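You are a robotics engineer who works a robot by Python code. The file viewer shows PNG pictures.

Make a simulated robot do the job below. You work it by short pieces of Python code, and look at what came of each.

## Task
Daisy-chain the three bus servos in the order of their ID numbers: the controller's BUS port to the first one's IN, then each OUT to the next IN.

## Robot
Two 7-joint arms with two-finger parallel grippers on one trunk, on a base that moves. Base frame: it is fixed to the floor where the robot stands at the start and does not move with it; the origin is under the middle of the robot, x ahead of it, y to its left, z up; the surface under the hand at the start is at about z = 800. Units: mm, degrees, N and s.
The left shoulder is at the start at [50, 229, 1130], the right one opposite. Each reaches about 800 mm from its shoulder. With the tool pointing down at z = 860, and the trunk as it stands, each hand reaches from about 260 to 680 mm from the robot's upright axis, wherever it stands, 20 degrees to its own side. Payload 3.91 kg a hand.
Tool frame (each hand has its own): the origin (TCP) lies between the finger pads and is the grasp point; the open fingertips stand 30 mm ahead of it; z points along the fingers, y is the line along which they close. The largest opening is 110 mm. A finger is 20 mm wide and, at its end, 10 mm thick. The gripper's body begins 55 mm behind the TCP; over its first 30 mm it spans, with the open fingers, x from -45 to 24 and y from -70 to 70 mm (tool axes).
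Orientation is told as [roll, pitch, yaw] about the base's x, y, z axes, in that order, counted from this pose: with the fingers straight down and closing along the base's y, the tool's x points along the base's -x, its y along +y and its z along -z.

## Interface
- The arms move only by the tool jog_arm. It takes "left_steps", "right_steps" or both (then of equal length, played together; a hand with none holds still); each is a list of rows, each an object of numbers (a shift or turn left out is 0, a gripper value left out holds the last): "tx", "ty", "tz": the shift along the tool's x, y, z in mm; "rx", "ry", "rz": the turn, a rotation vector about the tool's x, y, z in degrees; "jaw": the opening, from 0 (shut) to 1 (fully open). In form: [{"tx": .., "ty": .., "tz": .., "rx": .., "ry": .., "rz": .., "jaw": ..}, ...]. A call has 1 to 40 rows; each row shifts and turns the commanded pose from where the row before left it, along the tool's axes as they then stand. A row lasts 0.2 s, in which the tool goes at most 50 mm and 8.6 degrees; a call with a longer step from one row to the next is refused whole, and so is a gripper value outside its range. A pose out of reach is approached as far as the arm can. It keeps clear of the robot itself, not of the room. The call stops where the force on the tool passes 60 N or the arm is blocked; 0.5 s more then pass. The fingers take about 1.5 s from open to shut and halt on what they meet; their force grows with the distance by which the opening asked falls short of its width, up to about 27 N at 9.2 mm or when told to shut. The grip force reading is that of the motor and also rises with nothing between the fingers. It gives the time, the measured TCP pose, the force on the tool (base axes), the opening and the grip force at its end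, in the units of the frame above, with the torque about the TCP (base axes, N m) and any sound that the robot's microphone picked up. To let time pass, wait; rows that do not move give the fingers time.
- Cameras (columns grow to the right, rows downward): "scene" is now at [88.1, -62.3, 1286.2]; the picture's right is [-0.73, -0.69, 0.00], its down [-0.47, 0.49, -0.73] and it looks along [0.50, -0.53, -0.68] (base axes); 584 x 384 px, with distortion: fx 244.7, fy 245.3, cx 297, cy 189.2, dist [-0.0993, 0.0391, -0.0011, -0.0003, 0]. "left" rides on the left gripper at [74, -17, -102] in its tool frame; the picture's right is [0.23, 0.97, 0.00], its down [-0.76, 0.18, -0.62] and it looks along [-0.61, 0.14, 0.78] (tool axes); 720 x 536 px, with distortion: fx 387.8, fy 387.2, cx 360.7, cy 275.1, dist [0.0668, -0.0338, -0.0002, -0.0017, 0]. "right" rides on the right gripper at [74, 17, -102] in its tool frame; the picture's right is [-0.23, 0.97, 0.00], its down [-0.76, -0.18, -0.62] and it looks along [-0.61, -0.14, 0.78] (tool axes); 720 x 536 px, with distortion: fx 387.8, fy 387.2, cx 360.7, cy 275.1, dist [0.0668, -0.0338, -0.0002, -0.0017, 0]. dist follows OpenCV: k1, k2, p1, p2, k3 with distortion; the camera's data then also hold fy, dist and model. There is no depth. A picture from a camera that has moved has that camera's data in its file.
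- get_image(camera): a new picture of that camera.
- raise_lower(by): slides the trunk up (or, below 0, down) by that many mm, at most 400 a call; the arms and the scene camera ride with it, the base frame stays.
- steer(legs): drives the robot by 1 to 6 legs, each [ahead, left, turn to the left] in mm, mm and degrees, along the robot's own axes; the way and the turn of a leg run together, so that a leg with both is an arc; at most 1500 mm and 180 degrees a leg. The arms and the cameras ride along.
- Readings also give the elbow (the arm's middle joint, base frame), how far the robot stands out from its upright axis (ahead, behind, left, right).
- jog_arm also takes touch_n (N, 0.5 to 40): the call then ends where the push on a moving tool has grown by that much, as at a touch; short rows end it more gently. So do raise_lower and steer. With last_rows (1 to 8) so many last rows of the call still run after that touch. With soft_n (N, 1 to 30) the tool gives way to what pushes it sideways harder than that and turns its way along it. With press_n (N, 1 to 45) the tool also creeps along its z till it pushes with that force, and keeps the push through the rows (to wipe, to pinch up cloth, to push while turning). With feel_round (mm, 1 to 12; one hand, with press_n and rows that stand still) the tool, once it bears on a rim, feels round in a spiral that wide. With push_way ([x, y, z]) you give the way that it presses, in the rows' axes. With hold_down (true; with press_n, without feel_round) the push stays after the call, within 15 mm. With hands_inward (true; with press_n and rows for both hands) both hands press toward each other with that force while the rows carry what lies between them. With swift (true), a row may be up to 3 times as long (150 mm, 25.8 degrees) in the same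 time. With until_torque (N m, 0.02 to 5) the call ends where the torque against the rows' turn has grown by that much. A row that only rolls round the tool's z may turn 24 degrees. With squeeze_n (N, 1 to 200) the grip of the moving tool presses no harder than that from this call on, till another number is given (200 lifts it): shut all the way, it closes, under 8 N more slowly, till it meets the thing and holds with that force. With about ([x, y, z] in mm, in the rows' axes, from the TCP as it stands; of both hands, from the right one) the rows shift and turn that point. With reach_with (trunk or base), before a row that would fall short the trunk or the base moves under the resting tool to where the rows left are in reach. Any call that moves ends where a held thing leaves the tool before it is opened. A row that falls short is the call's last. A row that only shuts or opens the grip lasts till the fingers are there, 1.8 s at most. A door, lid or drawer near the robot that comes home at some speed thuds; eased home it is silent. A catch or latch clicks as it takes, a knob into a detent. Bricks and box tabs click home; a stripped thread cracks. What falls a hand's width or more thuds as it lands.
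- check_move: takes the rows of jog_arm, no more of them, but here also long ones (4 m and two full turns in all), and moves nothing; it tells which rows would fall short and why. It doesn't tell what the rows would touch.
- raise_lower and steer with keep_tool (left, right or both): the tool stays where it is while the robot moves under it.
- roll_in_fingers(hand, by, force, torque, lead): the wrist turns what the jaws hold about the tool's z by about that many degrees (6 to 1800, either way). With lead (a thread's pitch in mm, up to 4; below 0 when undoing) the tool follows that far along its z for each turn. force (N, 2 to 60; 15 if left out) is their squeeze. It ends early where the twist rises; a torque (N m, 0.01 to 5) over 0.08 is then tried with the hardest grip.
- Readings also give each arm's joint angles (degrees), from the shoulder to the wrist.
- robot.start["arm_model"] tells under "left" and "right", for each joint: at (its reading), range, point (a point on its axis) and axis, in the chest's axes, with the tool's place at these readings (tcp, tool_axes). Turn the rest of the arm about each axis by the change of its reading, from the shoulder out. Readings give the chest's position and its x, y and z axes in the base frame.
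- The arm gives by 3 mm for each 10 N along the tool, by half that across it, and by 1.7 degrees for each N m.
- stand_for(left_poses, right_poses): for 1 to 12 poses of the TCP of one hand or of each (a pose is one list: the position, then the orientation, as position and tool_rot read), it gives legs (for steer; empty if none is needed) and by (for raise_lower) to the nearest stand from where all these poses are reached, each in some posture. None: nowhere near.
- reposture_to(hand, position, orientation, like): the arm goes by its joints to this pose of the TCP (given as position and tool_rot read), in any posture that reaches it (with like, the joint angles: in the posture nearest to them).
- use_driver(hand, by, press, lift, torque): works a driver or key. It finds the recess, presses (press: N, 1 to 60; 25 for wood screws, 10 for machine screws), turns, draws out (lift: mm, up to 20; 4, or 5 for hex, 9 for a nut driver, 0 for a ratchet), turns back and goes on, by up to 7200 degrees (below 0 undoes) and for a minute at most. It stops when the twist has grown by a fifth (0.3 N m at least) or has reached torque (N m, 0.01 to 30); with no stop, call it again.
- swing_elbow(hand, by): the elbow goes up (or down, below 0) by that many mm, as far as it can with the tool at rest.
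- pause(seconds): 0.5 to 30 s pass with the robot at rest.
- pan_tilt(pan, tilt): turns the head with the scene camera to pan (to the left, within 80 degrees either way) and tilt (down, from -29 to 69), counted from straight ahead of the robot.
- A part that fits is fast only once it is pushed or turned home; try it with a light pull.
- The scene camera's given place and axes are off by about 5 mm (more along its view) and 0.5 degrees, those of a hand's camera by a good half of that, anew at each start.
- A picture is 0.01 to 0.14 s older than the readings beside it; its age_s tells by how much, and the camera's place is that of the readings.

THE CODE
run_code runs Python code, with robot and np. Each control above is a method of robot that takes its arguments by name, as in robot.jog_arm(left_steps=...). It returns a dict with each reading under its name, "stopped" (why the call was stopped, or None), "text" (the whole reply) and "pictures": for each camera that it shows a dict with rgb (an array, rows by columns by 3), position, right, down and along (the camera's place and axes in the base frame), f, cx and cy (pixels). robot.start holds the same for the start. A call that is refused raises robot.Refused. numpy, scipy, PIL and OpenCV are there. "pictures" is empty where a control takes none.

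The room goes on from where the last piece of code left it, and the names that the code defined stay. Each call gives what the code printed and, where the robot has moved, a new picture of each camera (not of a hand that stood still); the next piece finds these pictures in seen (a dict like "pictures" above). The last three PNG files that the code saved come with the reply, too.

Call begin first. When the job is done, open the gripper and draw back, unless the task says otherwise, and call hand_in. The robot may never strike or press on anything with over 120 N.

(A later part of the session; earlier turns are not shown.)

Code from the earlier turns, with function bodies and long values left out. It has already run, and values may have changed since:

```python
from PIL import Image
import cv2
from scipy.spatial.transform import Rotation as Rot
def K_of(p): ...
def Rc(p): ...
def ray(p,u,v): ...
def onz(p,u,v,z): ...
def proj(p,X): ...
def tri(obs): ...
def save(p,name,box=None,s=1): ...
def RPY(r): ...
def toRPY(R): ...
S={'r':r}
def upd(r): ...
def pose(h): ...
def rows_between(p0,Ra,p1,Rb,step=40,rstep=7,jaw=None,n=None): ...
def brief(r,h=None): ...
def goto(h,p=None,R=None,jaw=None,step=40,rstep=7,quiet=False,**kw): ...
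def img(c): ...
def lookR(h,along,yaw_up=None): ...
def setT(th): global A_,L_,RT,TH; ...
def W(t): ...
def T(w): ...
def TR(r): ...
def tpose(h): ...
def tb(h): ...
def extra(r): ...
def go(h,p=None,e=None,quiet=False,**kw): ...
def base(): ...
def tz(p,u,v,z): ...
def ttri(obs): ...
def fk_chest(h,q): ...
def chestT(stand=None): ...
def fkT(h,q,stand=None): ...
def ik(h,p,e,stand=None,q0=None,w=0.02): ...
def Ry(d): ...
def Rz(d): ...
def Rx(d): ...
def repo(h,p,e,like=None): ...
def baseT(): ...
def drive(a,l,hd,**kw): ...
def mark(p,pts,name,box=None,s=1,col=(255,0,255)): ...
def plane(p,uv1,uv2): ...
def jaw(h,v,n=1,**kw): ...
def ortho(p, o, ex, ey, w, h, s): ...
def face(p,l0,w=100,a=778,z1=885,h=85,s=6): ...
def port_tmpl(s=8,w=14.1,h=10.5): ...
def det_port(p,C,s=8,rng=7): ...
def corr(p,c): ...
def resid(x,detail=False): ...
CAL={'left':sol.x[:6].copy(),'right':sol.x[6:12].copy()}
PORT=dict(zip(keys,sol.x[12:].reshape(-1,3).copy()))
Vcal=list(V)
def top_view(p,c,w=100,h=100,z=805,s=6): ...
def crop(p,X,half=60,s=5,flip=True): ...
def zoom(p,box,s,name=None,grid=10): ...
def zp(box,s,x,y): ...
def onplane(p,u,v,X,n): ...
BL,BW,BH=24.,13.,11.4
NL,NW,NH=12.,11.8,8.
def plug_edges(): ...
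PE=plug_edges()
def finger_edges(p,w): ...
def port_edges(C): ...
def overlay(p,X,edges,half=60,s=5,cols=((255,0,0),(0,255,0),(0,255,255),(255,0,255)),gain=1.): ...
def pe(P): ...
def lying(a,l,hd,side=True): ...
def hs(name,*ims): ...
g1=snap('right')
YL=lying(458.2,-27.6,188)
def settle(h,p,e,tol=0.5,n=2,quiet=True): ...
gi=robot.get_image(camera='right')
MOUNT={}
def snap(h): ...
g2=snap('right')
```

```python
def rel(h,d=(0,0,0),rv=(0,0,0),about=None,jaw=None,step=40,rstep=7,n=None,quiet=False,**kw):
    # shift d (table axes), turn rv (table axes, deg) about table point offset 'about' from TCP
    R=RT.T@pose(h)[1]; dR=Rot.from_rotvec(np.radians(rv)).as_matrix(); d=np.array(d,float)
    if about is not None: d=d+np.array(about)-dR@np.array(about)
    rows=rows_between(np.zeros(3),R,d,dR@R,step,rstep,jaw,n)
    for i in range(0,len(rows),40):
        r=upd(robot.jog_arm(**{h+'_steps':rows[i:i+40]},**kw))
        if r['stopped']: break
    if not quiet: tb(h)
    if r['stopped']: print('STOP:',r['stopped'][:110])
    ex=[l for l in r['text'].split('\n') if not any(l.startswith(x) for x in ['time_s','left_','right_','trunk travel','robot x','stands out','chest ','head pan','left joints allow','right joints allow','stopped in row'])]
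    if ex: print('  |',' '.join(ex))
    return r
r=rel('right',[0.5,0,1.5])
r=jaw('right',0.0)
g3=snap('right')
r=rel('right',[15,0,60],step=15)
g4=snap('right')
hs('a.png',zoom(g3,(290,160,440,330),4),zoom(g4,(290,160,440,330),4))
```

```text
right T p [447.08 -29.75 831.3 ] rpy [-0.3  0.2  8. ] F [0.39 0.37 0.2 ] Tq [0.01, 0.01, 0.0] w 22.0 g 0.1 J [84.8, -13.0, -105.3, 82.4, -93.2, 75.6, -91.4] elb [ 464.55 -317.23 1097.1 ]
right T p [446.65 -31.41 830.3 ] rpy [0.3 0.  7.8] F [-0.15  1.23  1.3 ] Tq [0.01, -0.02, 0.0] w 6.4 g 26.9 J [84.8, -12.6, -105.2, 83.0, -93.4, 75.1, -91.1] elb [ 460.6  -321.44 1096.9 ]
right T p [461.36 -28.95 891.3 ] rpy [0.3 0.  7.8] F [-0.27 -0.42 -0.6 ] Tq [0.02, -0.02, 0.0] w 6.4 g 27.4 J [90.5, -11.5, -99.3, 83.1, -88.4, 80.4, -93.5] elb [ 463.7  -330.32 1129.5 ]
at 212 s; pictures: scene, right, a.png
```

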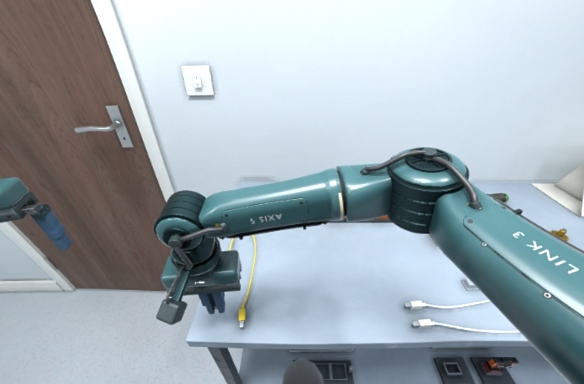

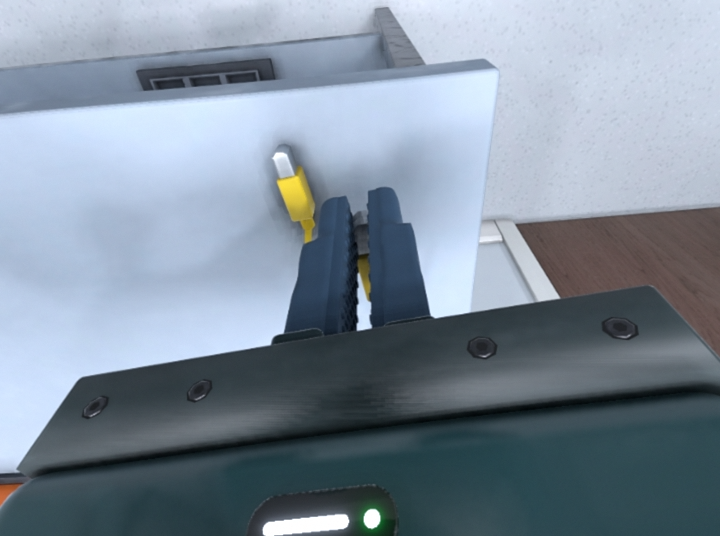

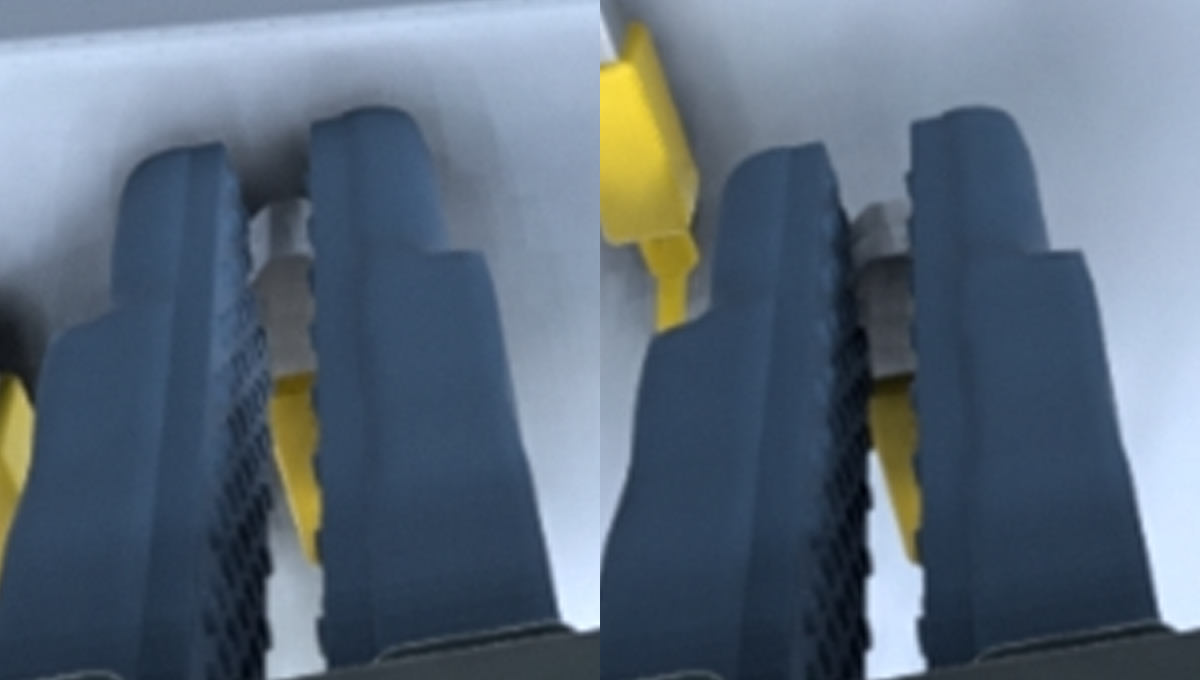

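```python
r=go('right',[560,-30,935],[0,0,-85],step=12)
r=go('right',[620,-90,960],[0,0,-179],step=12)
RA=Rx(45)@RPY([0,0,-180]); RB=Rx(-45)@RPY([0,0,0])
Ch=np.array([590,-130,950.])
r=go('right',Ch+[11.5,0,0]-RA[:,2]*23.5,RA,step=15)
r=go('left',[560,60,1040],[0,0,0],jaw=0.35)
r=go('left',Ch+[-14,0,0]-RB[:,2]*75,RB)
def inhand(p,o,R): return (p['tp']+p['tR']@np.array(o,float),p['tR']@R)
RinA=np.array([[1,0,0],[0,0,-1],[0,1,0]],float)  # plug x=tool x, plug y (wide)=tool z, plug z=-tool y
def look2(hA,oA=(-11.5,0,23.5),half=70,s=4,RinA_=None):
    hB='left' if hA=='right' else 'right'
    a=snap(hA);b=snap(hB);P=inhand(a,oA,RinA if RinA_ is None else RinA_)
    hs('a.png',overlay(a,P[0],[pe(P),finger_edges(b,b['w'])],half,s),overlay(b,P[0],[pe(P),finger_edges(a,8)],half,s))
    print('plug in B',b['tR'].T@(P[0]-b['tp']),'rot',Rot.from_matrix(b['tR'].T@P[1]).as_euler('xyz',degrees=True))
    return a,b,P
a,b,P=look2('right')
```

```text
right T p [561.05 -29.82 935.6 ] rpy [ -0.   -0.1 -85. ] F [-0.51  0.77 -0.4 ] Tq [0.01, -0.01, -0.01] w 6.4 g 26.6 J [94.2, -14.4, -97.1, 60.3, -82.5, 85.0, -20.9] elb [ 458.27 -308.72 1147.7 ]
right T p [621.83 -89.55 959.2 ] rpy [   0.    -0.3 -178.9] F [-0.17  0.15 -0.9 ] Tq [-0.0, 0.01, 0.0] w 6.4 g 26.9 J [97.5, -7.6, -99.1, 56.4, -78.0, 85.8, 61.8] elb [ 469.56 -346.6  1166.8 ]
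right T p [ 599.83 -146.7   966.4 ] rpy [-44.7   0.4 180. ] F [ 0.4  -0.49 -0.2 ] Tq [-0.01, 0.01, 0.01] w 6.4 g 27.2 J [81.8, 28.4, -84.1, 91.9, -73.8, 53.0, 55.2] elb [ 444.77 -537.63 1093.1 ]
left T p [ 562.1    59.12 1039.4 ] rpy [-0.1 -0.1 -0.1] F [-0.84 -0.32 -0.2 ] Tq [-0.04, -0.01, 0.05] w 38.7 g 0.1 J [100.3, 52.1, -85.7, 103.8, -80.8, 100.3, -127.3] elb [ 368.11  280.74 1170.  ]
left T p [ 575.7   -74.44 1003.7 ] rpy [-44.7   0.2   0.3] F [ 0.27 -0.43 -0.2 ] Tq [0.01, 0.01, -0.01] w 38.7 g 0.0 J [81.4, 50.9, -76.2, 103.1, -64.3, 63.7, -133.3] elb [ 374.5   280.31 1095.8 ]
overlay origin (298, 177) s 4
overlay origin (284, 121) s 4
plug in B [-12.99  -1.36  75.12] rot [ 179.48    0.33 -179.47]
at 224 s; pictures: scene, right, left, a.png
```

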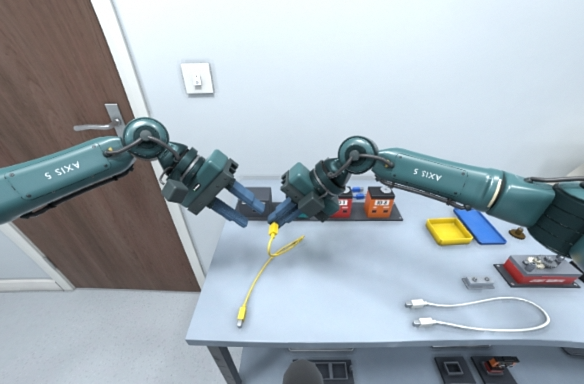

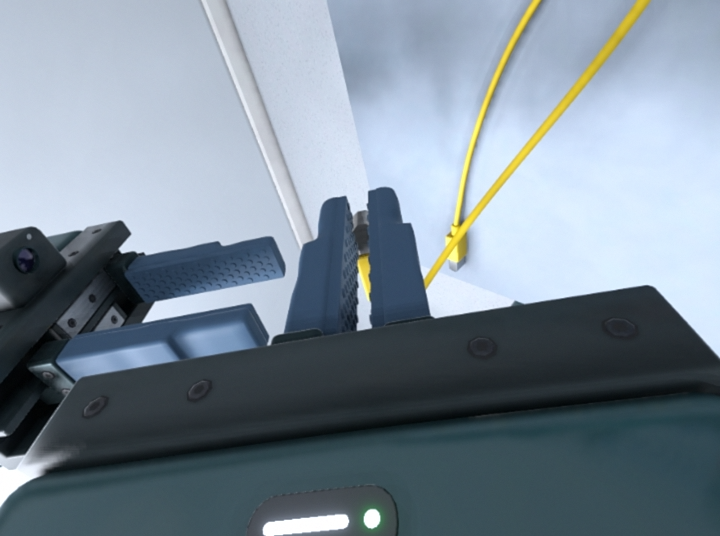

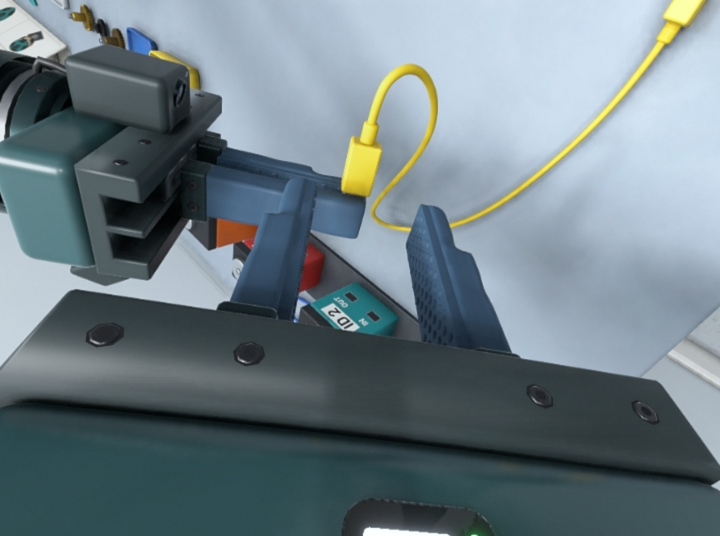

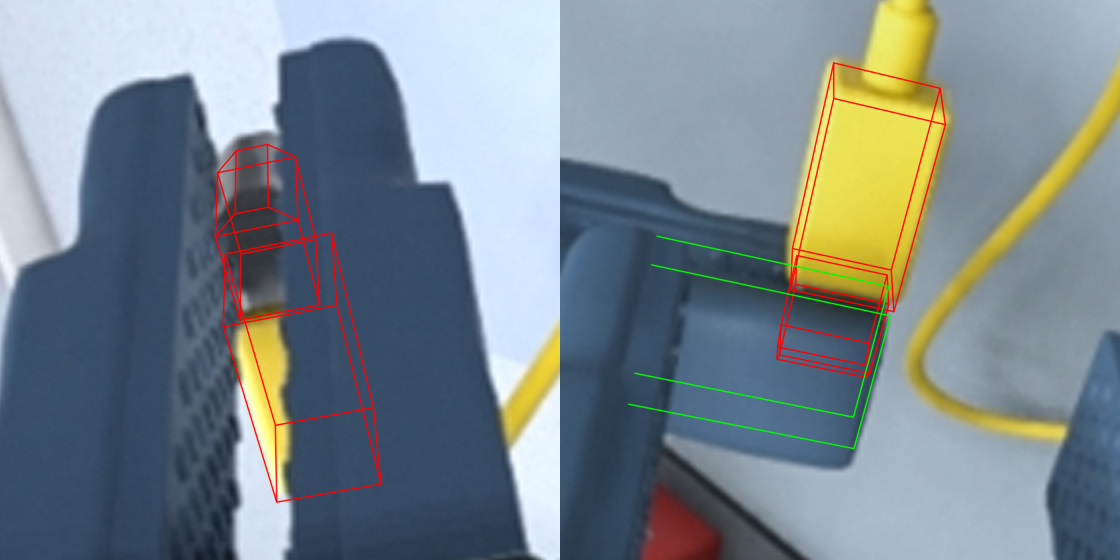

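```python
def tool(h,t=(0,0,0),rv=(0,0,0),**kw):
    R=RT.T@pose(h)[1]; return rel(h,R@np.array(t,float),R@np.array(rv,float),**kw)
r=tool('left',[0.8,-1.0,53],jaw=0.27,step=8,touch_n=4)
a,b,P=look2('right')
```

```text
left T p [ 574.53 -112.52  968.  ] rpy [-44.7   0.2   0.3] F [ 0.6   0.66 -0.8 ] Tq [0.03, -0.03, -0.01] w 29.8 g 0.2 J [78.2, 45.7, -78.8, 103.0, -70.0, 58.1, -130.4] elb [ 392.77  256.28 1080.8 ]
overlay origin (298, 177) s 4
overlay origin (288, 184) s 4
plug in B [-14.36   0.58  22.95] rot [ 179.47    0.27 -179.38]
at 226 s; pictures: scene, left, a.png
```

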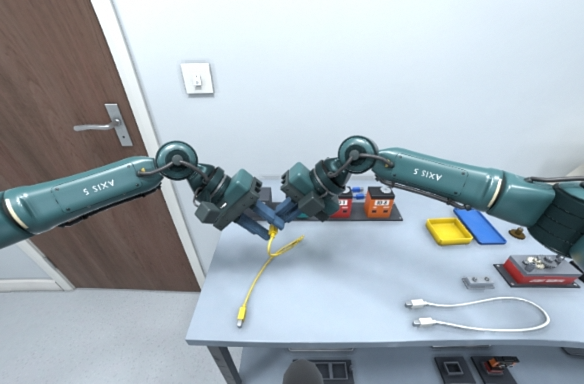

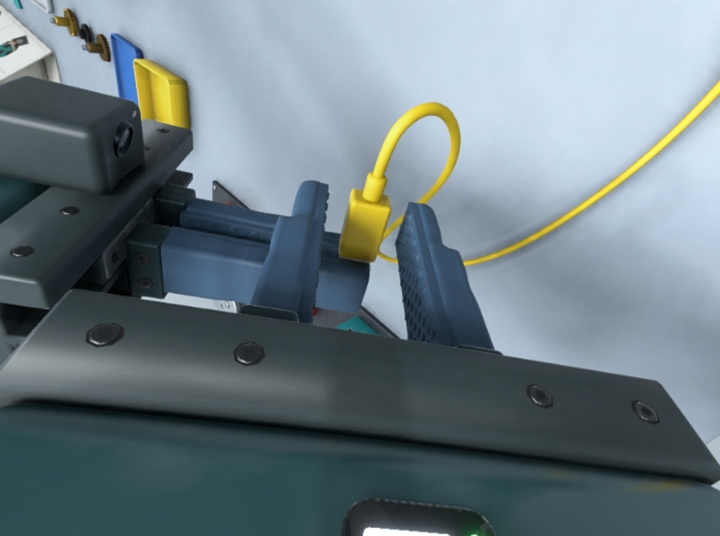

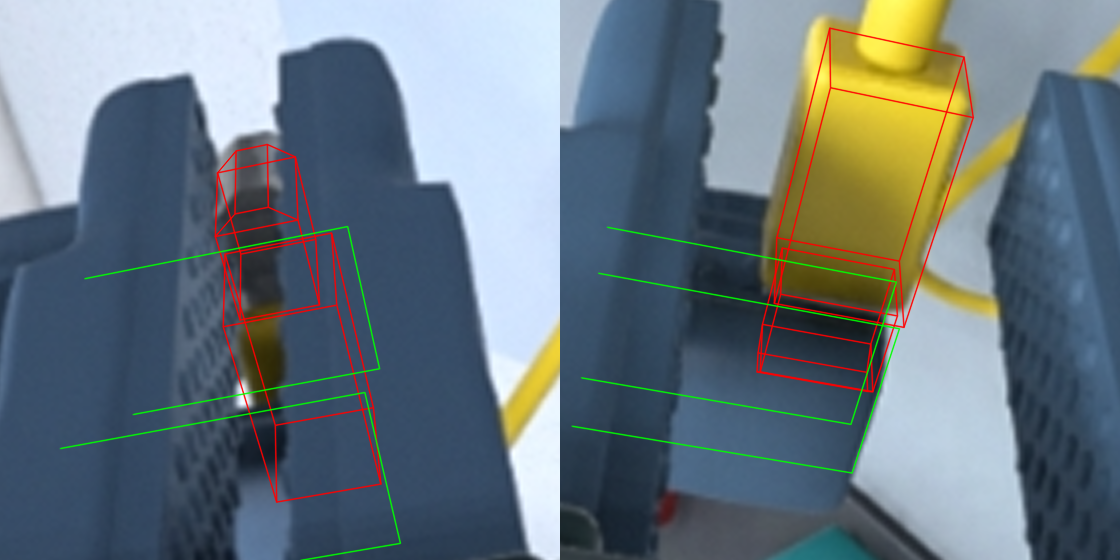

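```python
r=jaw('left',0.0); tb('right')
r=jaw('right',0.2)
r=tool('right',[0,0,-45],step=15)
a=snap('right');b=snap('left')
RinB=np.diag([-1.,1,-1])
P=inhand(b,(-13.5,0,23),RinB)
hs('a.png',overlay(a,P[0],[pe(P),finger_edges(b,b['w'])],60,5),overlay(b,P[0],[pe(P)],60,5))
```

```text
left T p [ 574.58 -112.39  967.8 ] rpy [-44.7   0.2   0.3] F [ 0.3   0.33 -0.3 ] Tq [0.01, 0.03, 0.0] w 14.2 g 26.8 J [78.2, 45.7, -78.9, 102.9, -70.0, 58.1, -130.4] elb [ 392.77  256.28 1080.8 ]
right T p [ 599.44 -146.53  967.1 ] rpy [-44.7   0.5 180. ] F [0.28 0.11 0.1 ] Tq [-0.04, 0.05, 0.0] w 6.4 g 26.4 J [82.4, 28.5, -83.7, 92.0, -73.5, 53.7, 55.7] elb [ 447.93 -539.73 1090.1 ]
right T p [ 599.44 -146.53  967.2 ] rpy [-44.7   0.5 180. ] F [0.02 0.22 0.2 ] Tq [0.01, 0.01, 0.0] w 21.8 g 0.0 J [82.4, 28.5, -83.7, 92.0, -73.5, 53.7, 55.6] elb [ 447.93 -539.73 1090.1 ]
right T p [ 598.96 -177.8   998.7 ] rpy [-44.7   0.5 180. ] F [ 0.21  0.83 -0.2 ] Tq [0.01, -0.01, -0.02] w 21.8 g 0.0 J [84.6, 33.3, -81.1, 94.4, -70.2, 57.7, 54.6] elb [ 434.3  -561.07 1102.9 ]
overlay origin (304, 136) s 5
overlay origin (297, 192) s 5
at 229 s; pictures: scene, right, left, a.png
```

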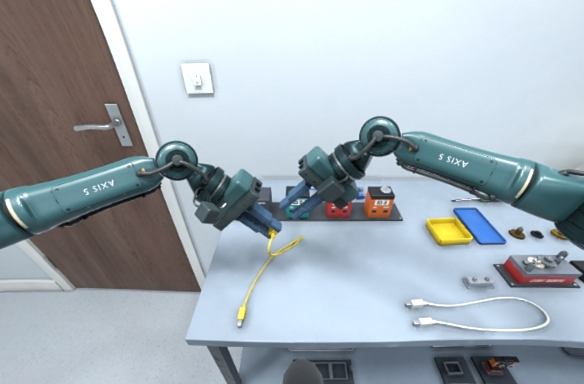

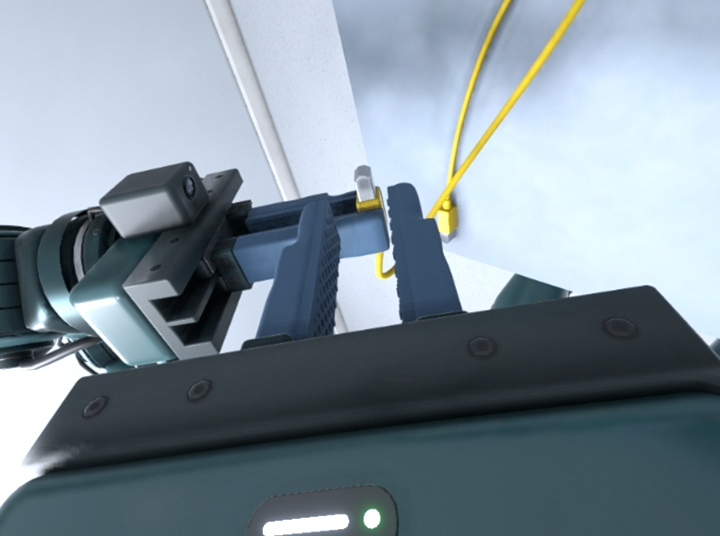

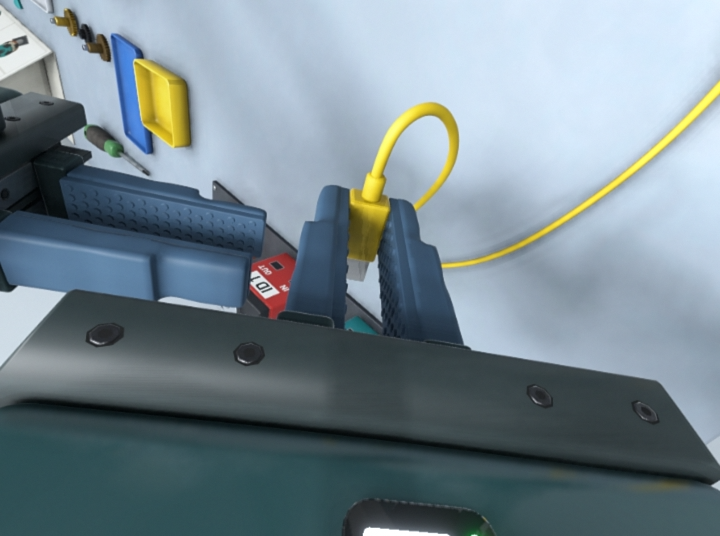

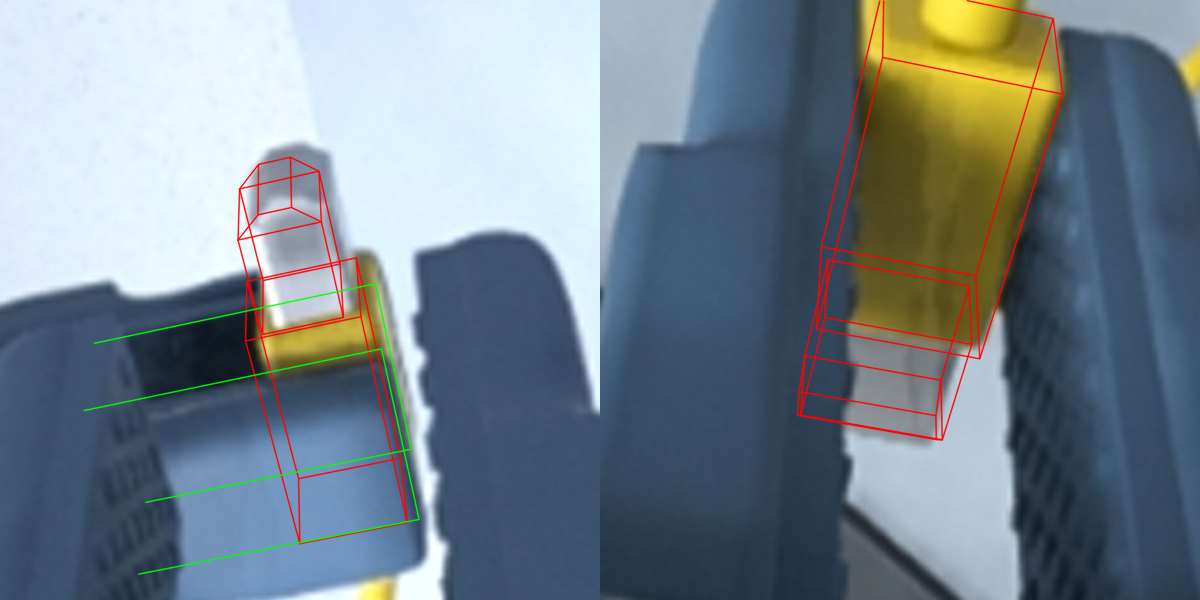

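```python
BW,BH=15.6,11.6; PE=plug_edges()
r=go('right',[560,-400,1010],[0,0,-150],jaw=0.2)
oB=np.array([-13.5,0,23.3])
YAW0=-0.2
def pre(k,gap,oB): 
    R=RPY([0,0,YAW0]); return PORT[k]+[-gap-NL,0,0]-R@oB
r=go('left',[660,-70,920],[0,0,0],step=15)
r=go('left',pre('BUS',25,oB),[0,0,YAW0],step=15)
def check(h,k,oB,half=60,s=5,gain=1.3):
    b=snap(h); P=inhand(b,oB,RinB); d=det_port(b,PORT[k],rng=4)
    tip=P[0]+P[1][:,0]*NL
    print('tip-port(model)',tip-PORT[k],'rpy',toRPY(b['tR']))
    if d: print('det',round(d[1],2),'tip-port(det)',tip-d[2])
    im=overlay(b,(tip+PORT[k])/2,[pe(P),port_edges(PORT[k])],half,s,gain=gain)
    u,v=proj(b,W((tip+PORT[k])/2));u=round(u);v=round(v)
    hs('a.png',im,np.clip(zoom(b,(u-half,v-half,u+half,v+half),s)*gain,0,255).astype(np.uint8))
    return b,P
b,P=check('left','BUS',oB)
```

```text
right T p [ 561.85 -399.95 1008.8 ] rpy [  -0.5   -0.1 -149.9] F [-0.21 -0.29  0.6 ] Tq [0.04, -0.03, -0.01] w 21.8 g 0.1 J [99.9, 50.3, -89.2, 104.8, -81.4, 96.3, 24.9] elb [ 373.08 -635.18 1159.7 ]
left T p [659.57 -72.63 919.7 ] rpy [-0.1 -0.1 -0.4] F [-0.22  0.56 -0.8 ] Tq [-0.0, -0.02, 0.02] w 14.2 g 27.0 J [91.3, 22.7, -95.0, 74.4, -87.6, 85.8, -128.9] elb [ 460.15  147.22 1129.1 ]
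left T p [723.48 -49.36 854.8 ] rpy [-0.3  0.1  0.2] F [-0.31  0.52  0.5 ] Tq [-0.01, 0.02, 0.02] w 14.1 g 26.8 J [84.3, 13.5, -96.0, 47.9, -89.0, 80.8, -145.4] elb [ 472.42  104.04 1091.5 ]
tip-port(model) [-24.85   1.93  -0.76] rpy [-0.26  0.07  0.02]
det 0.39 tip-port(det) [-24.85   2.44  -2.84]
overlay origin (282, 236) s 5
at 235 s; pictures: scene, right, left, a.png
```

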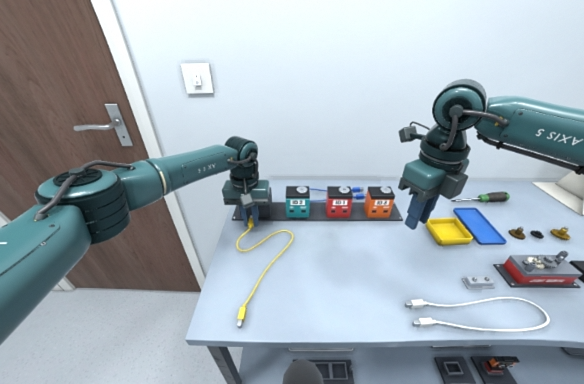

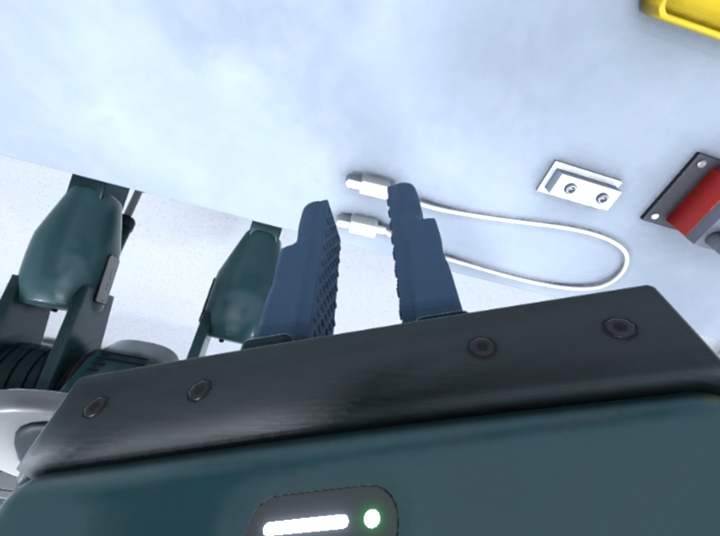

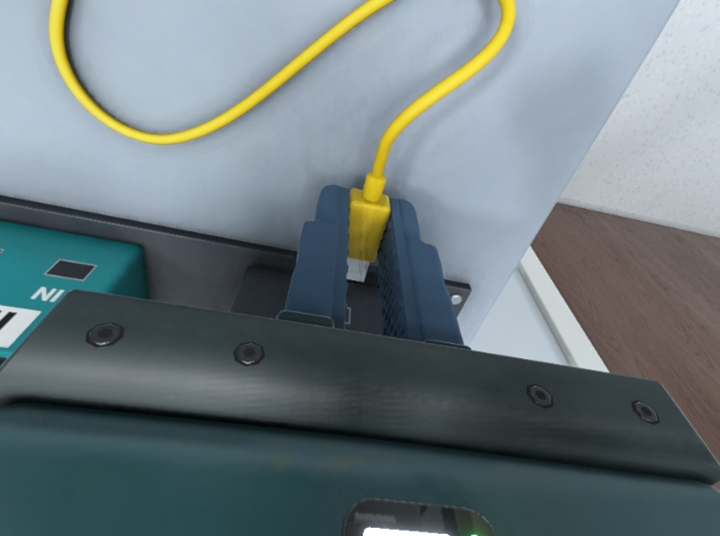

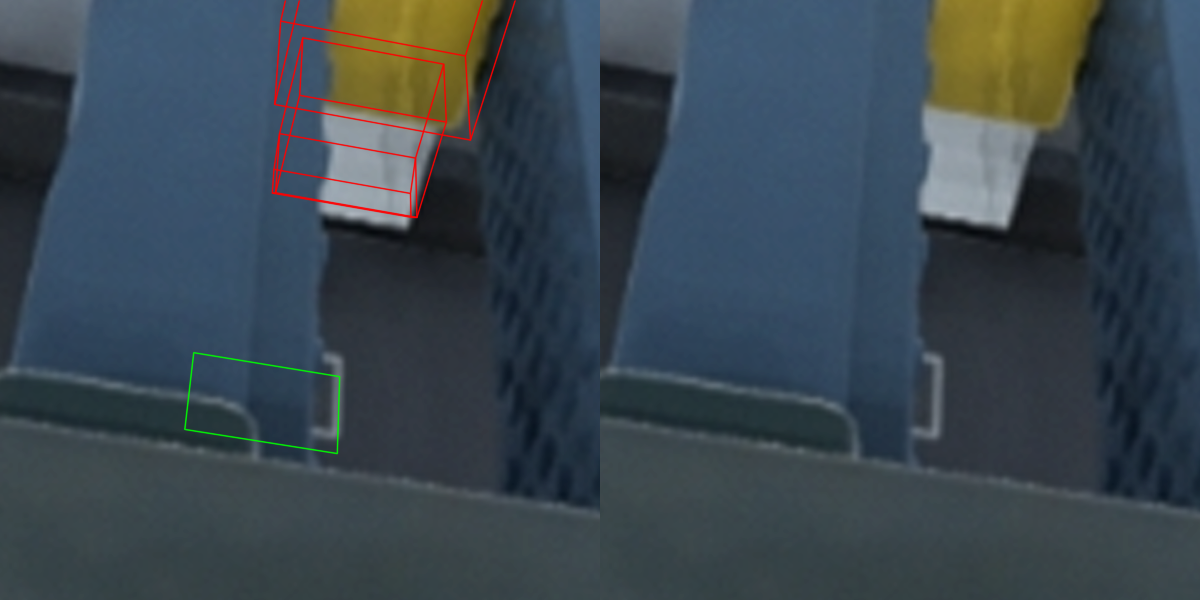

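```python
NL=12.5; PE=plug_edges()
r=rel('left',[18,-2.0,0],step=6,touch_n=4)
b,P=check('left','BUS',oB,half=40,s=7.5,gain=1.6)
```

```text
left T p [741.07 -51.9  854.1 ] rpy [-0.4  0.1  0.1] F [-0.6  -0.66  0.4 ] Tq [-0.01, 0.01, -0.01] w 14.1 g 26.6 J [83.7, 8.2, -95.4, 36.9, -88.4, 81.2, -151.2] elb [ 474.47   74.83 1089.8 ]
tip-port(model) [-6.68 -0.41 -2.71] rpy [-0.43  0.18  0.02]
overlay origin (309, 244) s 7.5
at 236 s; pictures: scene, left, a.png
```

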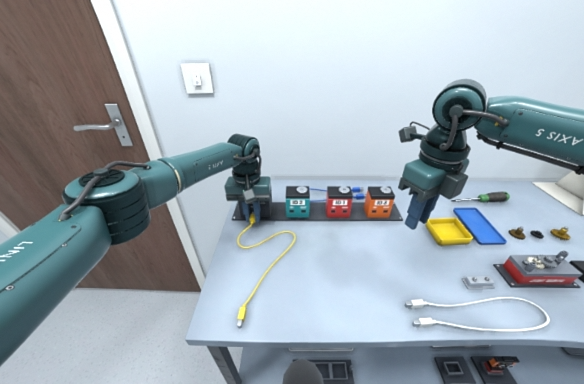

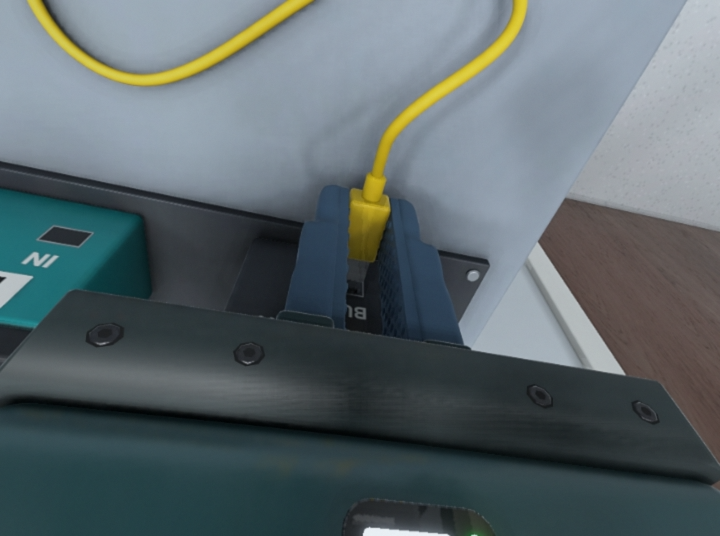

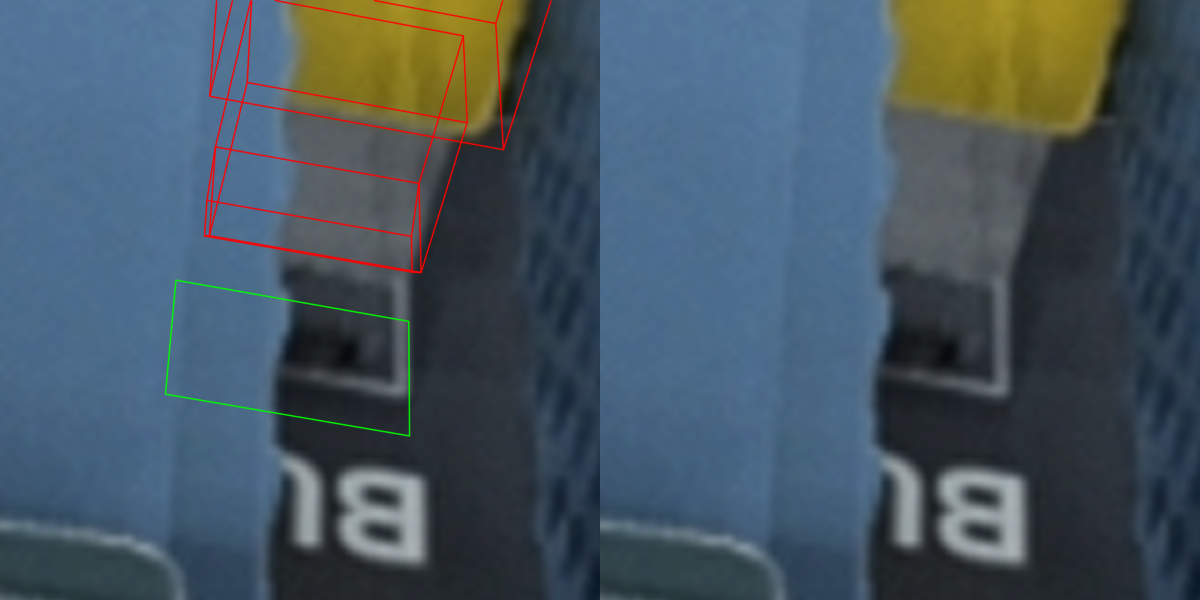

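```python
from scipy.ndimage import map_coordinates, gaussian_filter
from scipy.optimize import minimize
def shifted(p,d):
    q=dict(p); q['position']=np.array(p['position'])+W(d); q['tp']=p['tp']+np.array(d); return q
REF={}
for i,ks in [(0,['BUS']),(1,['2IN','2OUT']),(2,['1IN','1OUT']),(3,['3IN','3OUT'])]:
    p=corr(Vcal[i],CAL['left'])
    for it in range(2):
        dd=np.mean([PORT[k]-det_port(p,PORT[k])[2] for k in ks],0); p=shifted(p,dd)
    for k in ks:
        ys,zs=np.meshgrid(np.arange(-11,11.01,.4),np.arange(-8,20.01,.4))
        X=PORT[k]+np.stack([0*ys,ys,zs],-1).reshape(-1,3)
        uv=proj(p,X@RT.T); g=p['rgb'].astype(float).min(2)*.6+p['rgb'].mean(2)*.4
        REF[k]=(X,map_coordinates(gaussian_filter(g,0.8),[uv[:,1],uv[:,0]],order=1))
def gmask(p,oB=None):
    m=np.zeros((536,720),np.uint8); w=p['w']
    def hull(P3):
        uv=proj(p,(np.array(P3,float)@p['tR'].T+p['tp'])@RT.T); cv2.fillConvexPoly(m,cv2.convexHull(np.round(uv).astype(np.int32)),1)
    for sy in(-1,1):
        hull([(x,sy*y,z) for x in(-10,10) for y in(w/2-.3,w/2+12) for z in(-50,30)])
        hull([(x,sy*y,z) for x in(-11,11) for y in(w/2,w/2+20) for z in(-50,13)])
    if oB is not None:
        hull(PE.reshape(-1,3)[:24]@RinB.T+oB); hull(PE.reshape(-1,3)[24:]@RinB.T+oB)
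    poly=np.array([[0,270],[75,268],[660,355],[720,400],[720,536],[0,536]]) if p['h']=='left' else np.array([[0,400],[75,355],[655,265],[720,270],[720,536],[0,536]])
    poly[:,1]+=12
    cv2.fillPoly(m,[poly.astype(np.int32)],1)
    return cv2.dilate(m,np.ones((5,5),np.uint8))
def register(p,oB=None,skip=(),verbose=True):
    g=gaussian_filter(p['rgb'].astype(float).min(2)*.6+p['rgb'].mean(2)*.4,0.6); m=gmask(p,oB)
    use=[]
    for k,(X,ref) in REF.items():
        if k in skip: continue
        if ((W(PORT[k])-p['position'])@p['along'])<50: continue
        c=(X@RT.T-p['position'])@Rc(p)
        if abs(c[:,0]/c[:,2]).max()>0.95: continue
        use.append(k)
    def score(d,det=False):
        q=shifted(p,d); tot=0;wt=0;out={}
        for k in use:
            X,ref=REF[k]; uv=proj(q,X@RT.T); ui=np.clip(np.round(uv).astype(int),0,[719,535])
            ok=(uv[:,0]>1)&(uv[:,0]<718)&(uv[:,1]>1)&(m[ui[:,1],ui[:,0]]==0)
            if ok.sum()<250: continue
            v=map_coordinates(g,[uv[ok,1],uv[ok,0]],order=1); c=np.corrcoef(v,ref[ok])[0,1]
            out[k]=(round(c,2),int(ok.sum())); tot+=c; wt+=1
        return out if det else -(tot/max(wt,1))
    best=min(((score(np.array([a,l,z])),a,l,z) for a in(-2,0,2) for l in(-2,-1,0,1,2) for z in(-3,-1.5,0,1.5,3)))
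    x0=np.array(best[1:],float)
    s=minimize(score,x0,method='Nelder-Mead',options=dict(initial_simplex=np.vstack([x0,x0+np.eye(3)*.7]),xatol=.03,fatol=1e-4))
    if verbose: print('reg shift',s.x,score(s.x,True))
    return shifted(p,s.x)
def check(h,k,oB,half=40,s=7.5,gain=1.5,skip=(),b=None):
    b=snap(h) if b is None else b
    b=register(b,oB,skip); P=inhand(b,oB,RinB); tip=P[0]+P[1][:,0]*NL
    print('tip-port',tip-PORT[k],'rpy',toRPY(b['tR']))
    im=overlay(b,(tip+PORT[k])/2,[pe(P),port_edges(PORT[k])],half,s,gain=gain)
    u,v=proj(b,W((tip+PORT[k])/2));u=round(u);v=round(v)
    hs('a.png',im,np.clip(zoom(b,(u-half,v-half,u+half,v+half),s)*gain,0,255).astype(np.uint8))
    return b,P
oB=np.array([-13.5,-0.45,23.0])
b,P=check('left','BUS',oB)
```

```text
reg shift [1.23 0.71 2.16] {'BUS': (np.float64(0.94), 1235), '2IN': (np.float64(0.97), 3944)}
tip-port [-5.45 -0.14 -0.24] rpy [-0.43  0.18  0.02]
overlay origin (308, 241) s 7.5
at 236 s; pictures: a.png
```

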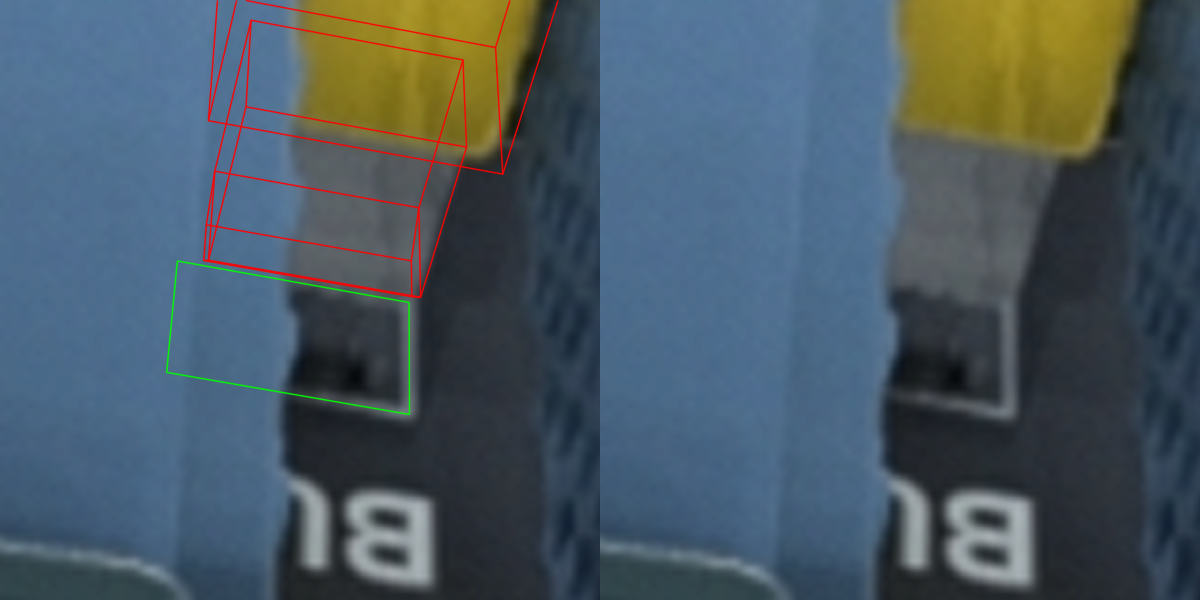

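```python
r=rel('left',[10,0.1,0],step=1,touch_n=5)
b,P=check('left','BUS',oB)
```

```text
left T p [747.59 -51.85 853.6 ] rpy [-0.3  0.   0.1] F [0.82 1.49 1.1 ] Tq [-0.02, -0.05, 0.01] w 14.1 g 27.3 J [83.7, 6.2, -95.3, 32.6, -88.2, 81.4, -153.4] elb [ 472.27   65.83 1088.2 ]
STOP: stopped in row 8 (left hand): the force on the tool changed by as much as was asked; the commanded pose now li
reg shift [ 0.51 -0.02  0.56] {'BUS': (np.float64(0.98), 1027), '2IN': (np.float64(0.97), 3907)}
tip-port [ 0.74 -0.15  0.91] rpy [-0.26 -0.05 -0.02]
overlay origin (309, 234) s 7.5
at 238 s; pictures: scene, left, a.png
```

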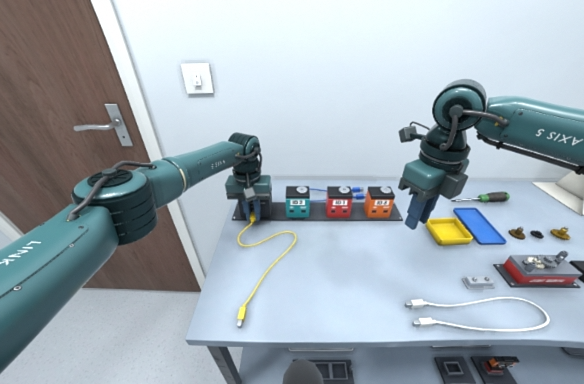

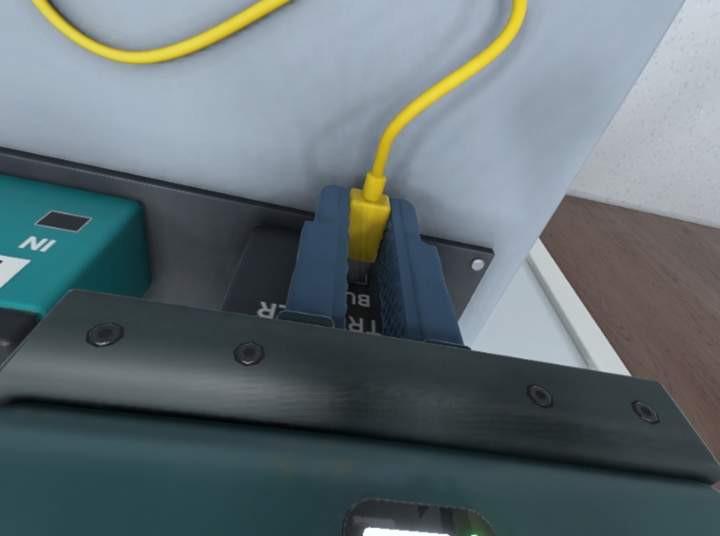

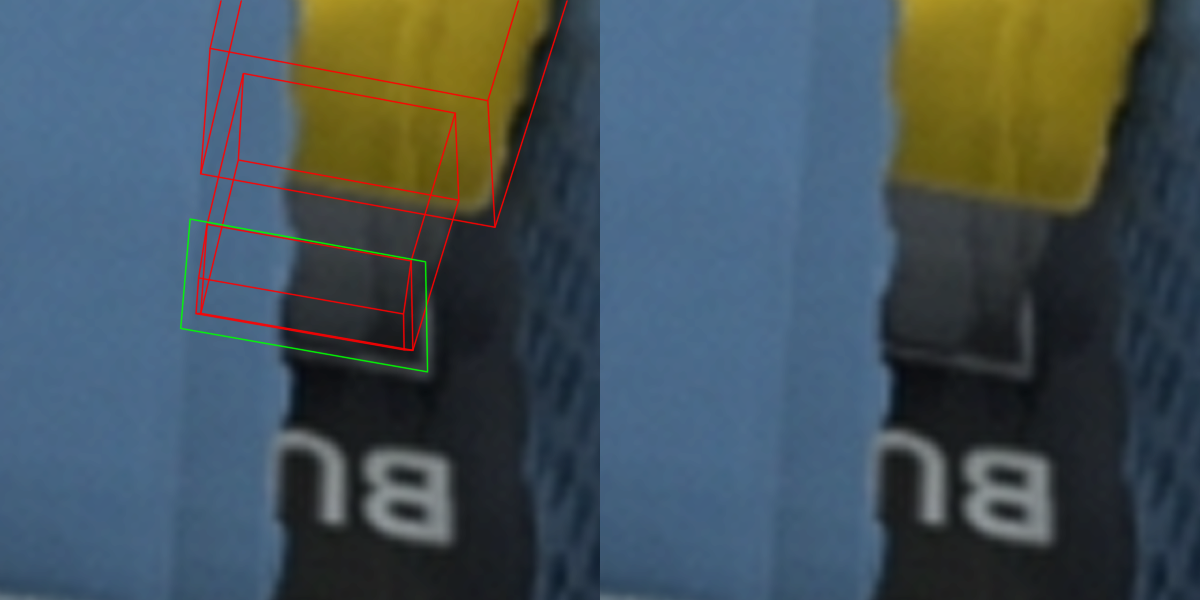

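```python
def nudge(h,d,hold=3,quiet=False):
    R=RT.T@pose(h)[1]; t=R.T@np.array(d,float)
    r=upd(robot.jog_arm(**{h+'_steps':[dict(tx=float(t[0]),ty=float(t[1]),tz=float(t[2]))]+[dict(tx=0.)]*hold}))
    F=T(r[h+'_wrist_force']); 
    if not quiet: print('nudge',d,'p',tpose(h)[0],'F',F,'Tq',T(r[h+'_torque']))
    extra(r); return F
for i in range(4):
    F=nudge('left',[0.6,0,0])
    if F[0]<-7: break
b,P=check('left','BUS',oB)
```

```text
nudge [0.6, 0, 0] p [747.55 -51.75 853.7 ] F [0.06 0.13 0.8 ] Tq [-0.05 -0.02 -0.04]
nudge [0.6, 0, 0] p [748.01 -52.11 854.9 ] F [-1.11  0.64  0.  ] Tq [0.03 0.06 0.02]
nudge [0.6, 0, 0] p [748.01 -52.11 854.9 ] F [-0.81  0.44 -0.8 ] Tq [-0.01  0.04 -0.01]
nudge [0.6, 0, 0] p [748.51 -52.03 854.9 ] F [-2.01  1.05  0.5 ] Tq [-0.03  0.07 -0.01]
reg shift [ 0.65 -0.35  1.28] {'BUS': (np.float64(0.98), 945), '2IN': (np.float64(0.97), 3888)}
tip-port [1.69 0.06 0.98] rpy [-0.29  0.27  0.05]
overlay origin (310, 233) s 7.5
at 242 s; pictures: scene, a.png
```

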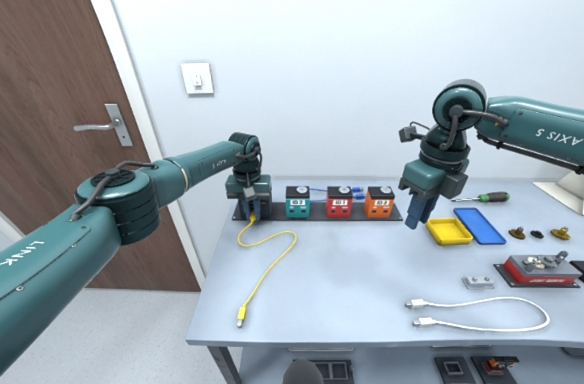

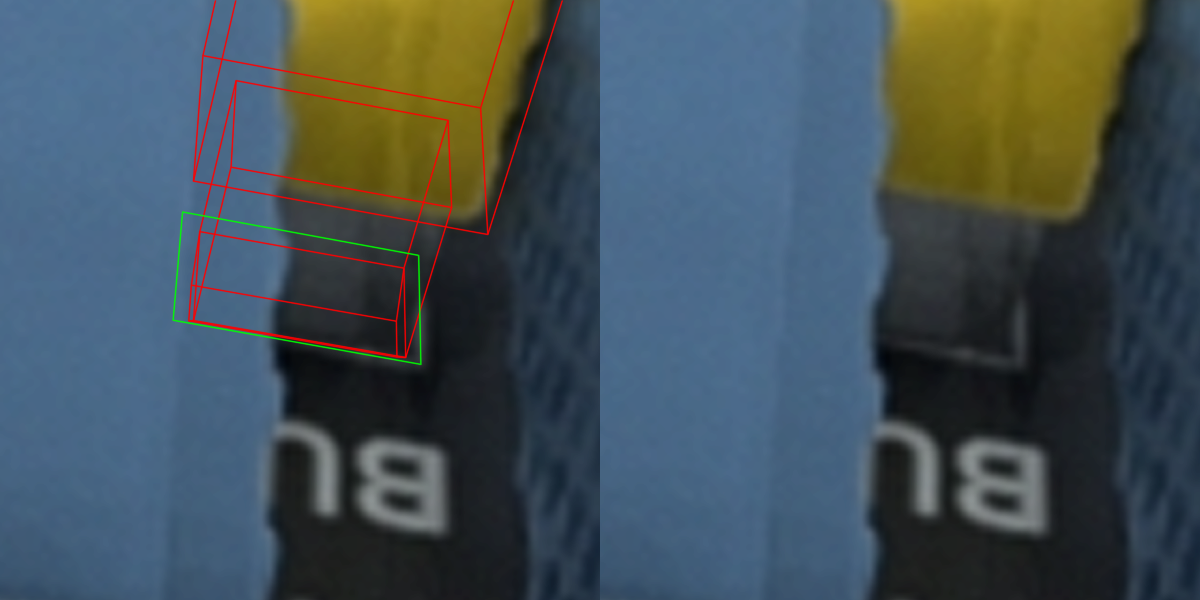

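```python
for i in range(8):
    F=nudge('left',[0.8,0,0])
    if F[0]<-9: break
b,P=check('left','BUS',oB)
```

```text
nudge [0.8, 0, 0] p [750.45 -51.49 855.1 ] F [-3.15  0.93  0.  ] Tq [ 0.03  0.07 -0.01]
nudge [0.8, 0, 0] p [750.59 -52.4  854.8 ] F [-2.08  0.38 -0.2 ] Tq [-0.01  0.06  0.03]
nudge [0.8, 0, 0] p [750.59 -52.4  854.8 ] F [-2.26  0.84 -0.7 ] Tq [0.03 0.02 0.01]
nudge [0.8, 0, 0] p [752.51 -51.55 854.7 ] F [-3.26  0.67  0.1 ] Tq [-0.    0.06  0.  ]
nudge [0.8, 0, 0] p [752.5  -52.63 855.4 ] F [-4.41  0.87  0.4 ] Tq [0.01 0.11 0.04]
nudge [0.8, 0, 0] p [752.72 -52.65 855.5 ] F [-5.4   0.38 -0.2 ] Tq [0.03 0.13 0.  ]
nudge [0.8, 0, 0] p [752.3  -52.39 855.1 ] F [-7.72  0.56  0.1 ] Tq [0.   0.18 0.03]
nudge [0.8, 0, 0] p [752.61 -52.37 855.2 ] F [-8.31  0.97  1.1 ] Tq [0.01 0.19 0.02]
reg shift [0.7  1.06 0.5 ] {'BUS': (np.float64(0.98), 518), '2IN': (np.float64(0.96), 3835)}
tip-port [ 6.86 -0.28  0.91] rpy [-0.33  0.6  -0.04]
overlay origin (311, 229) s 7.5
at 249 s; pictures: scene, left, a.png
```

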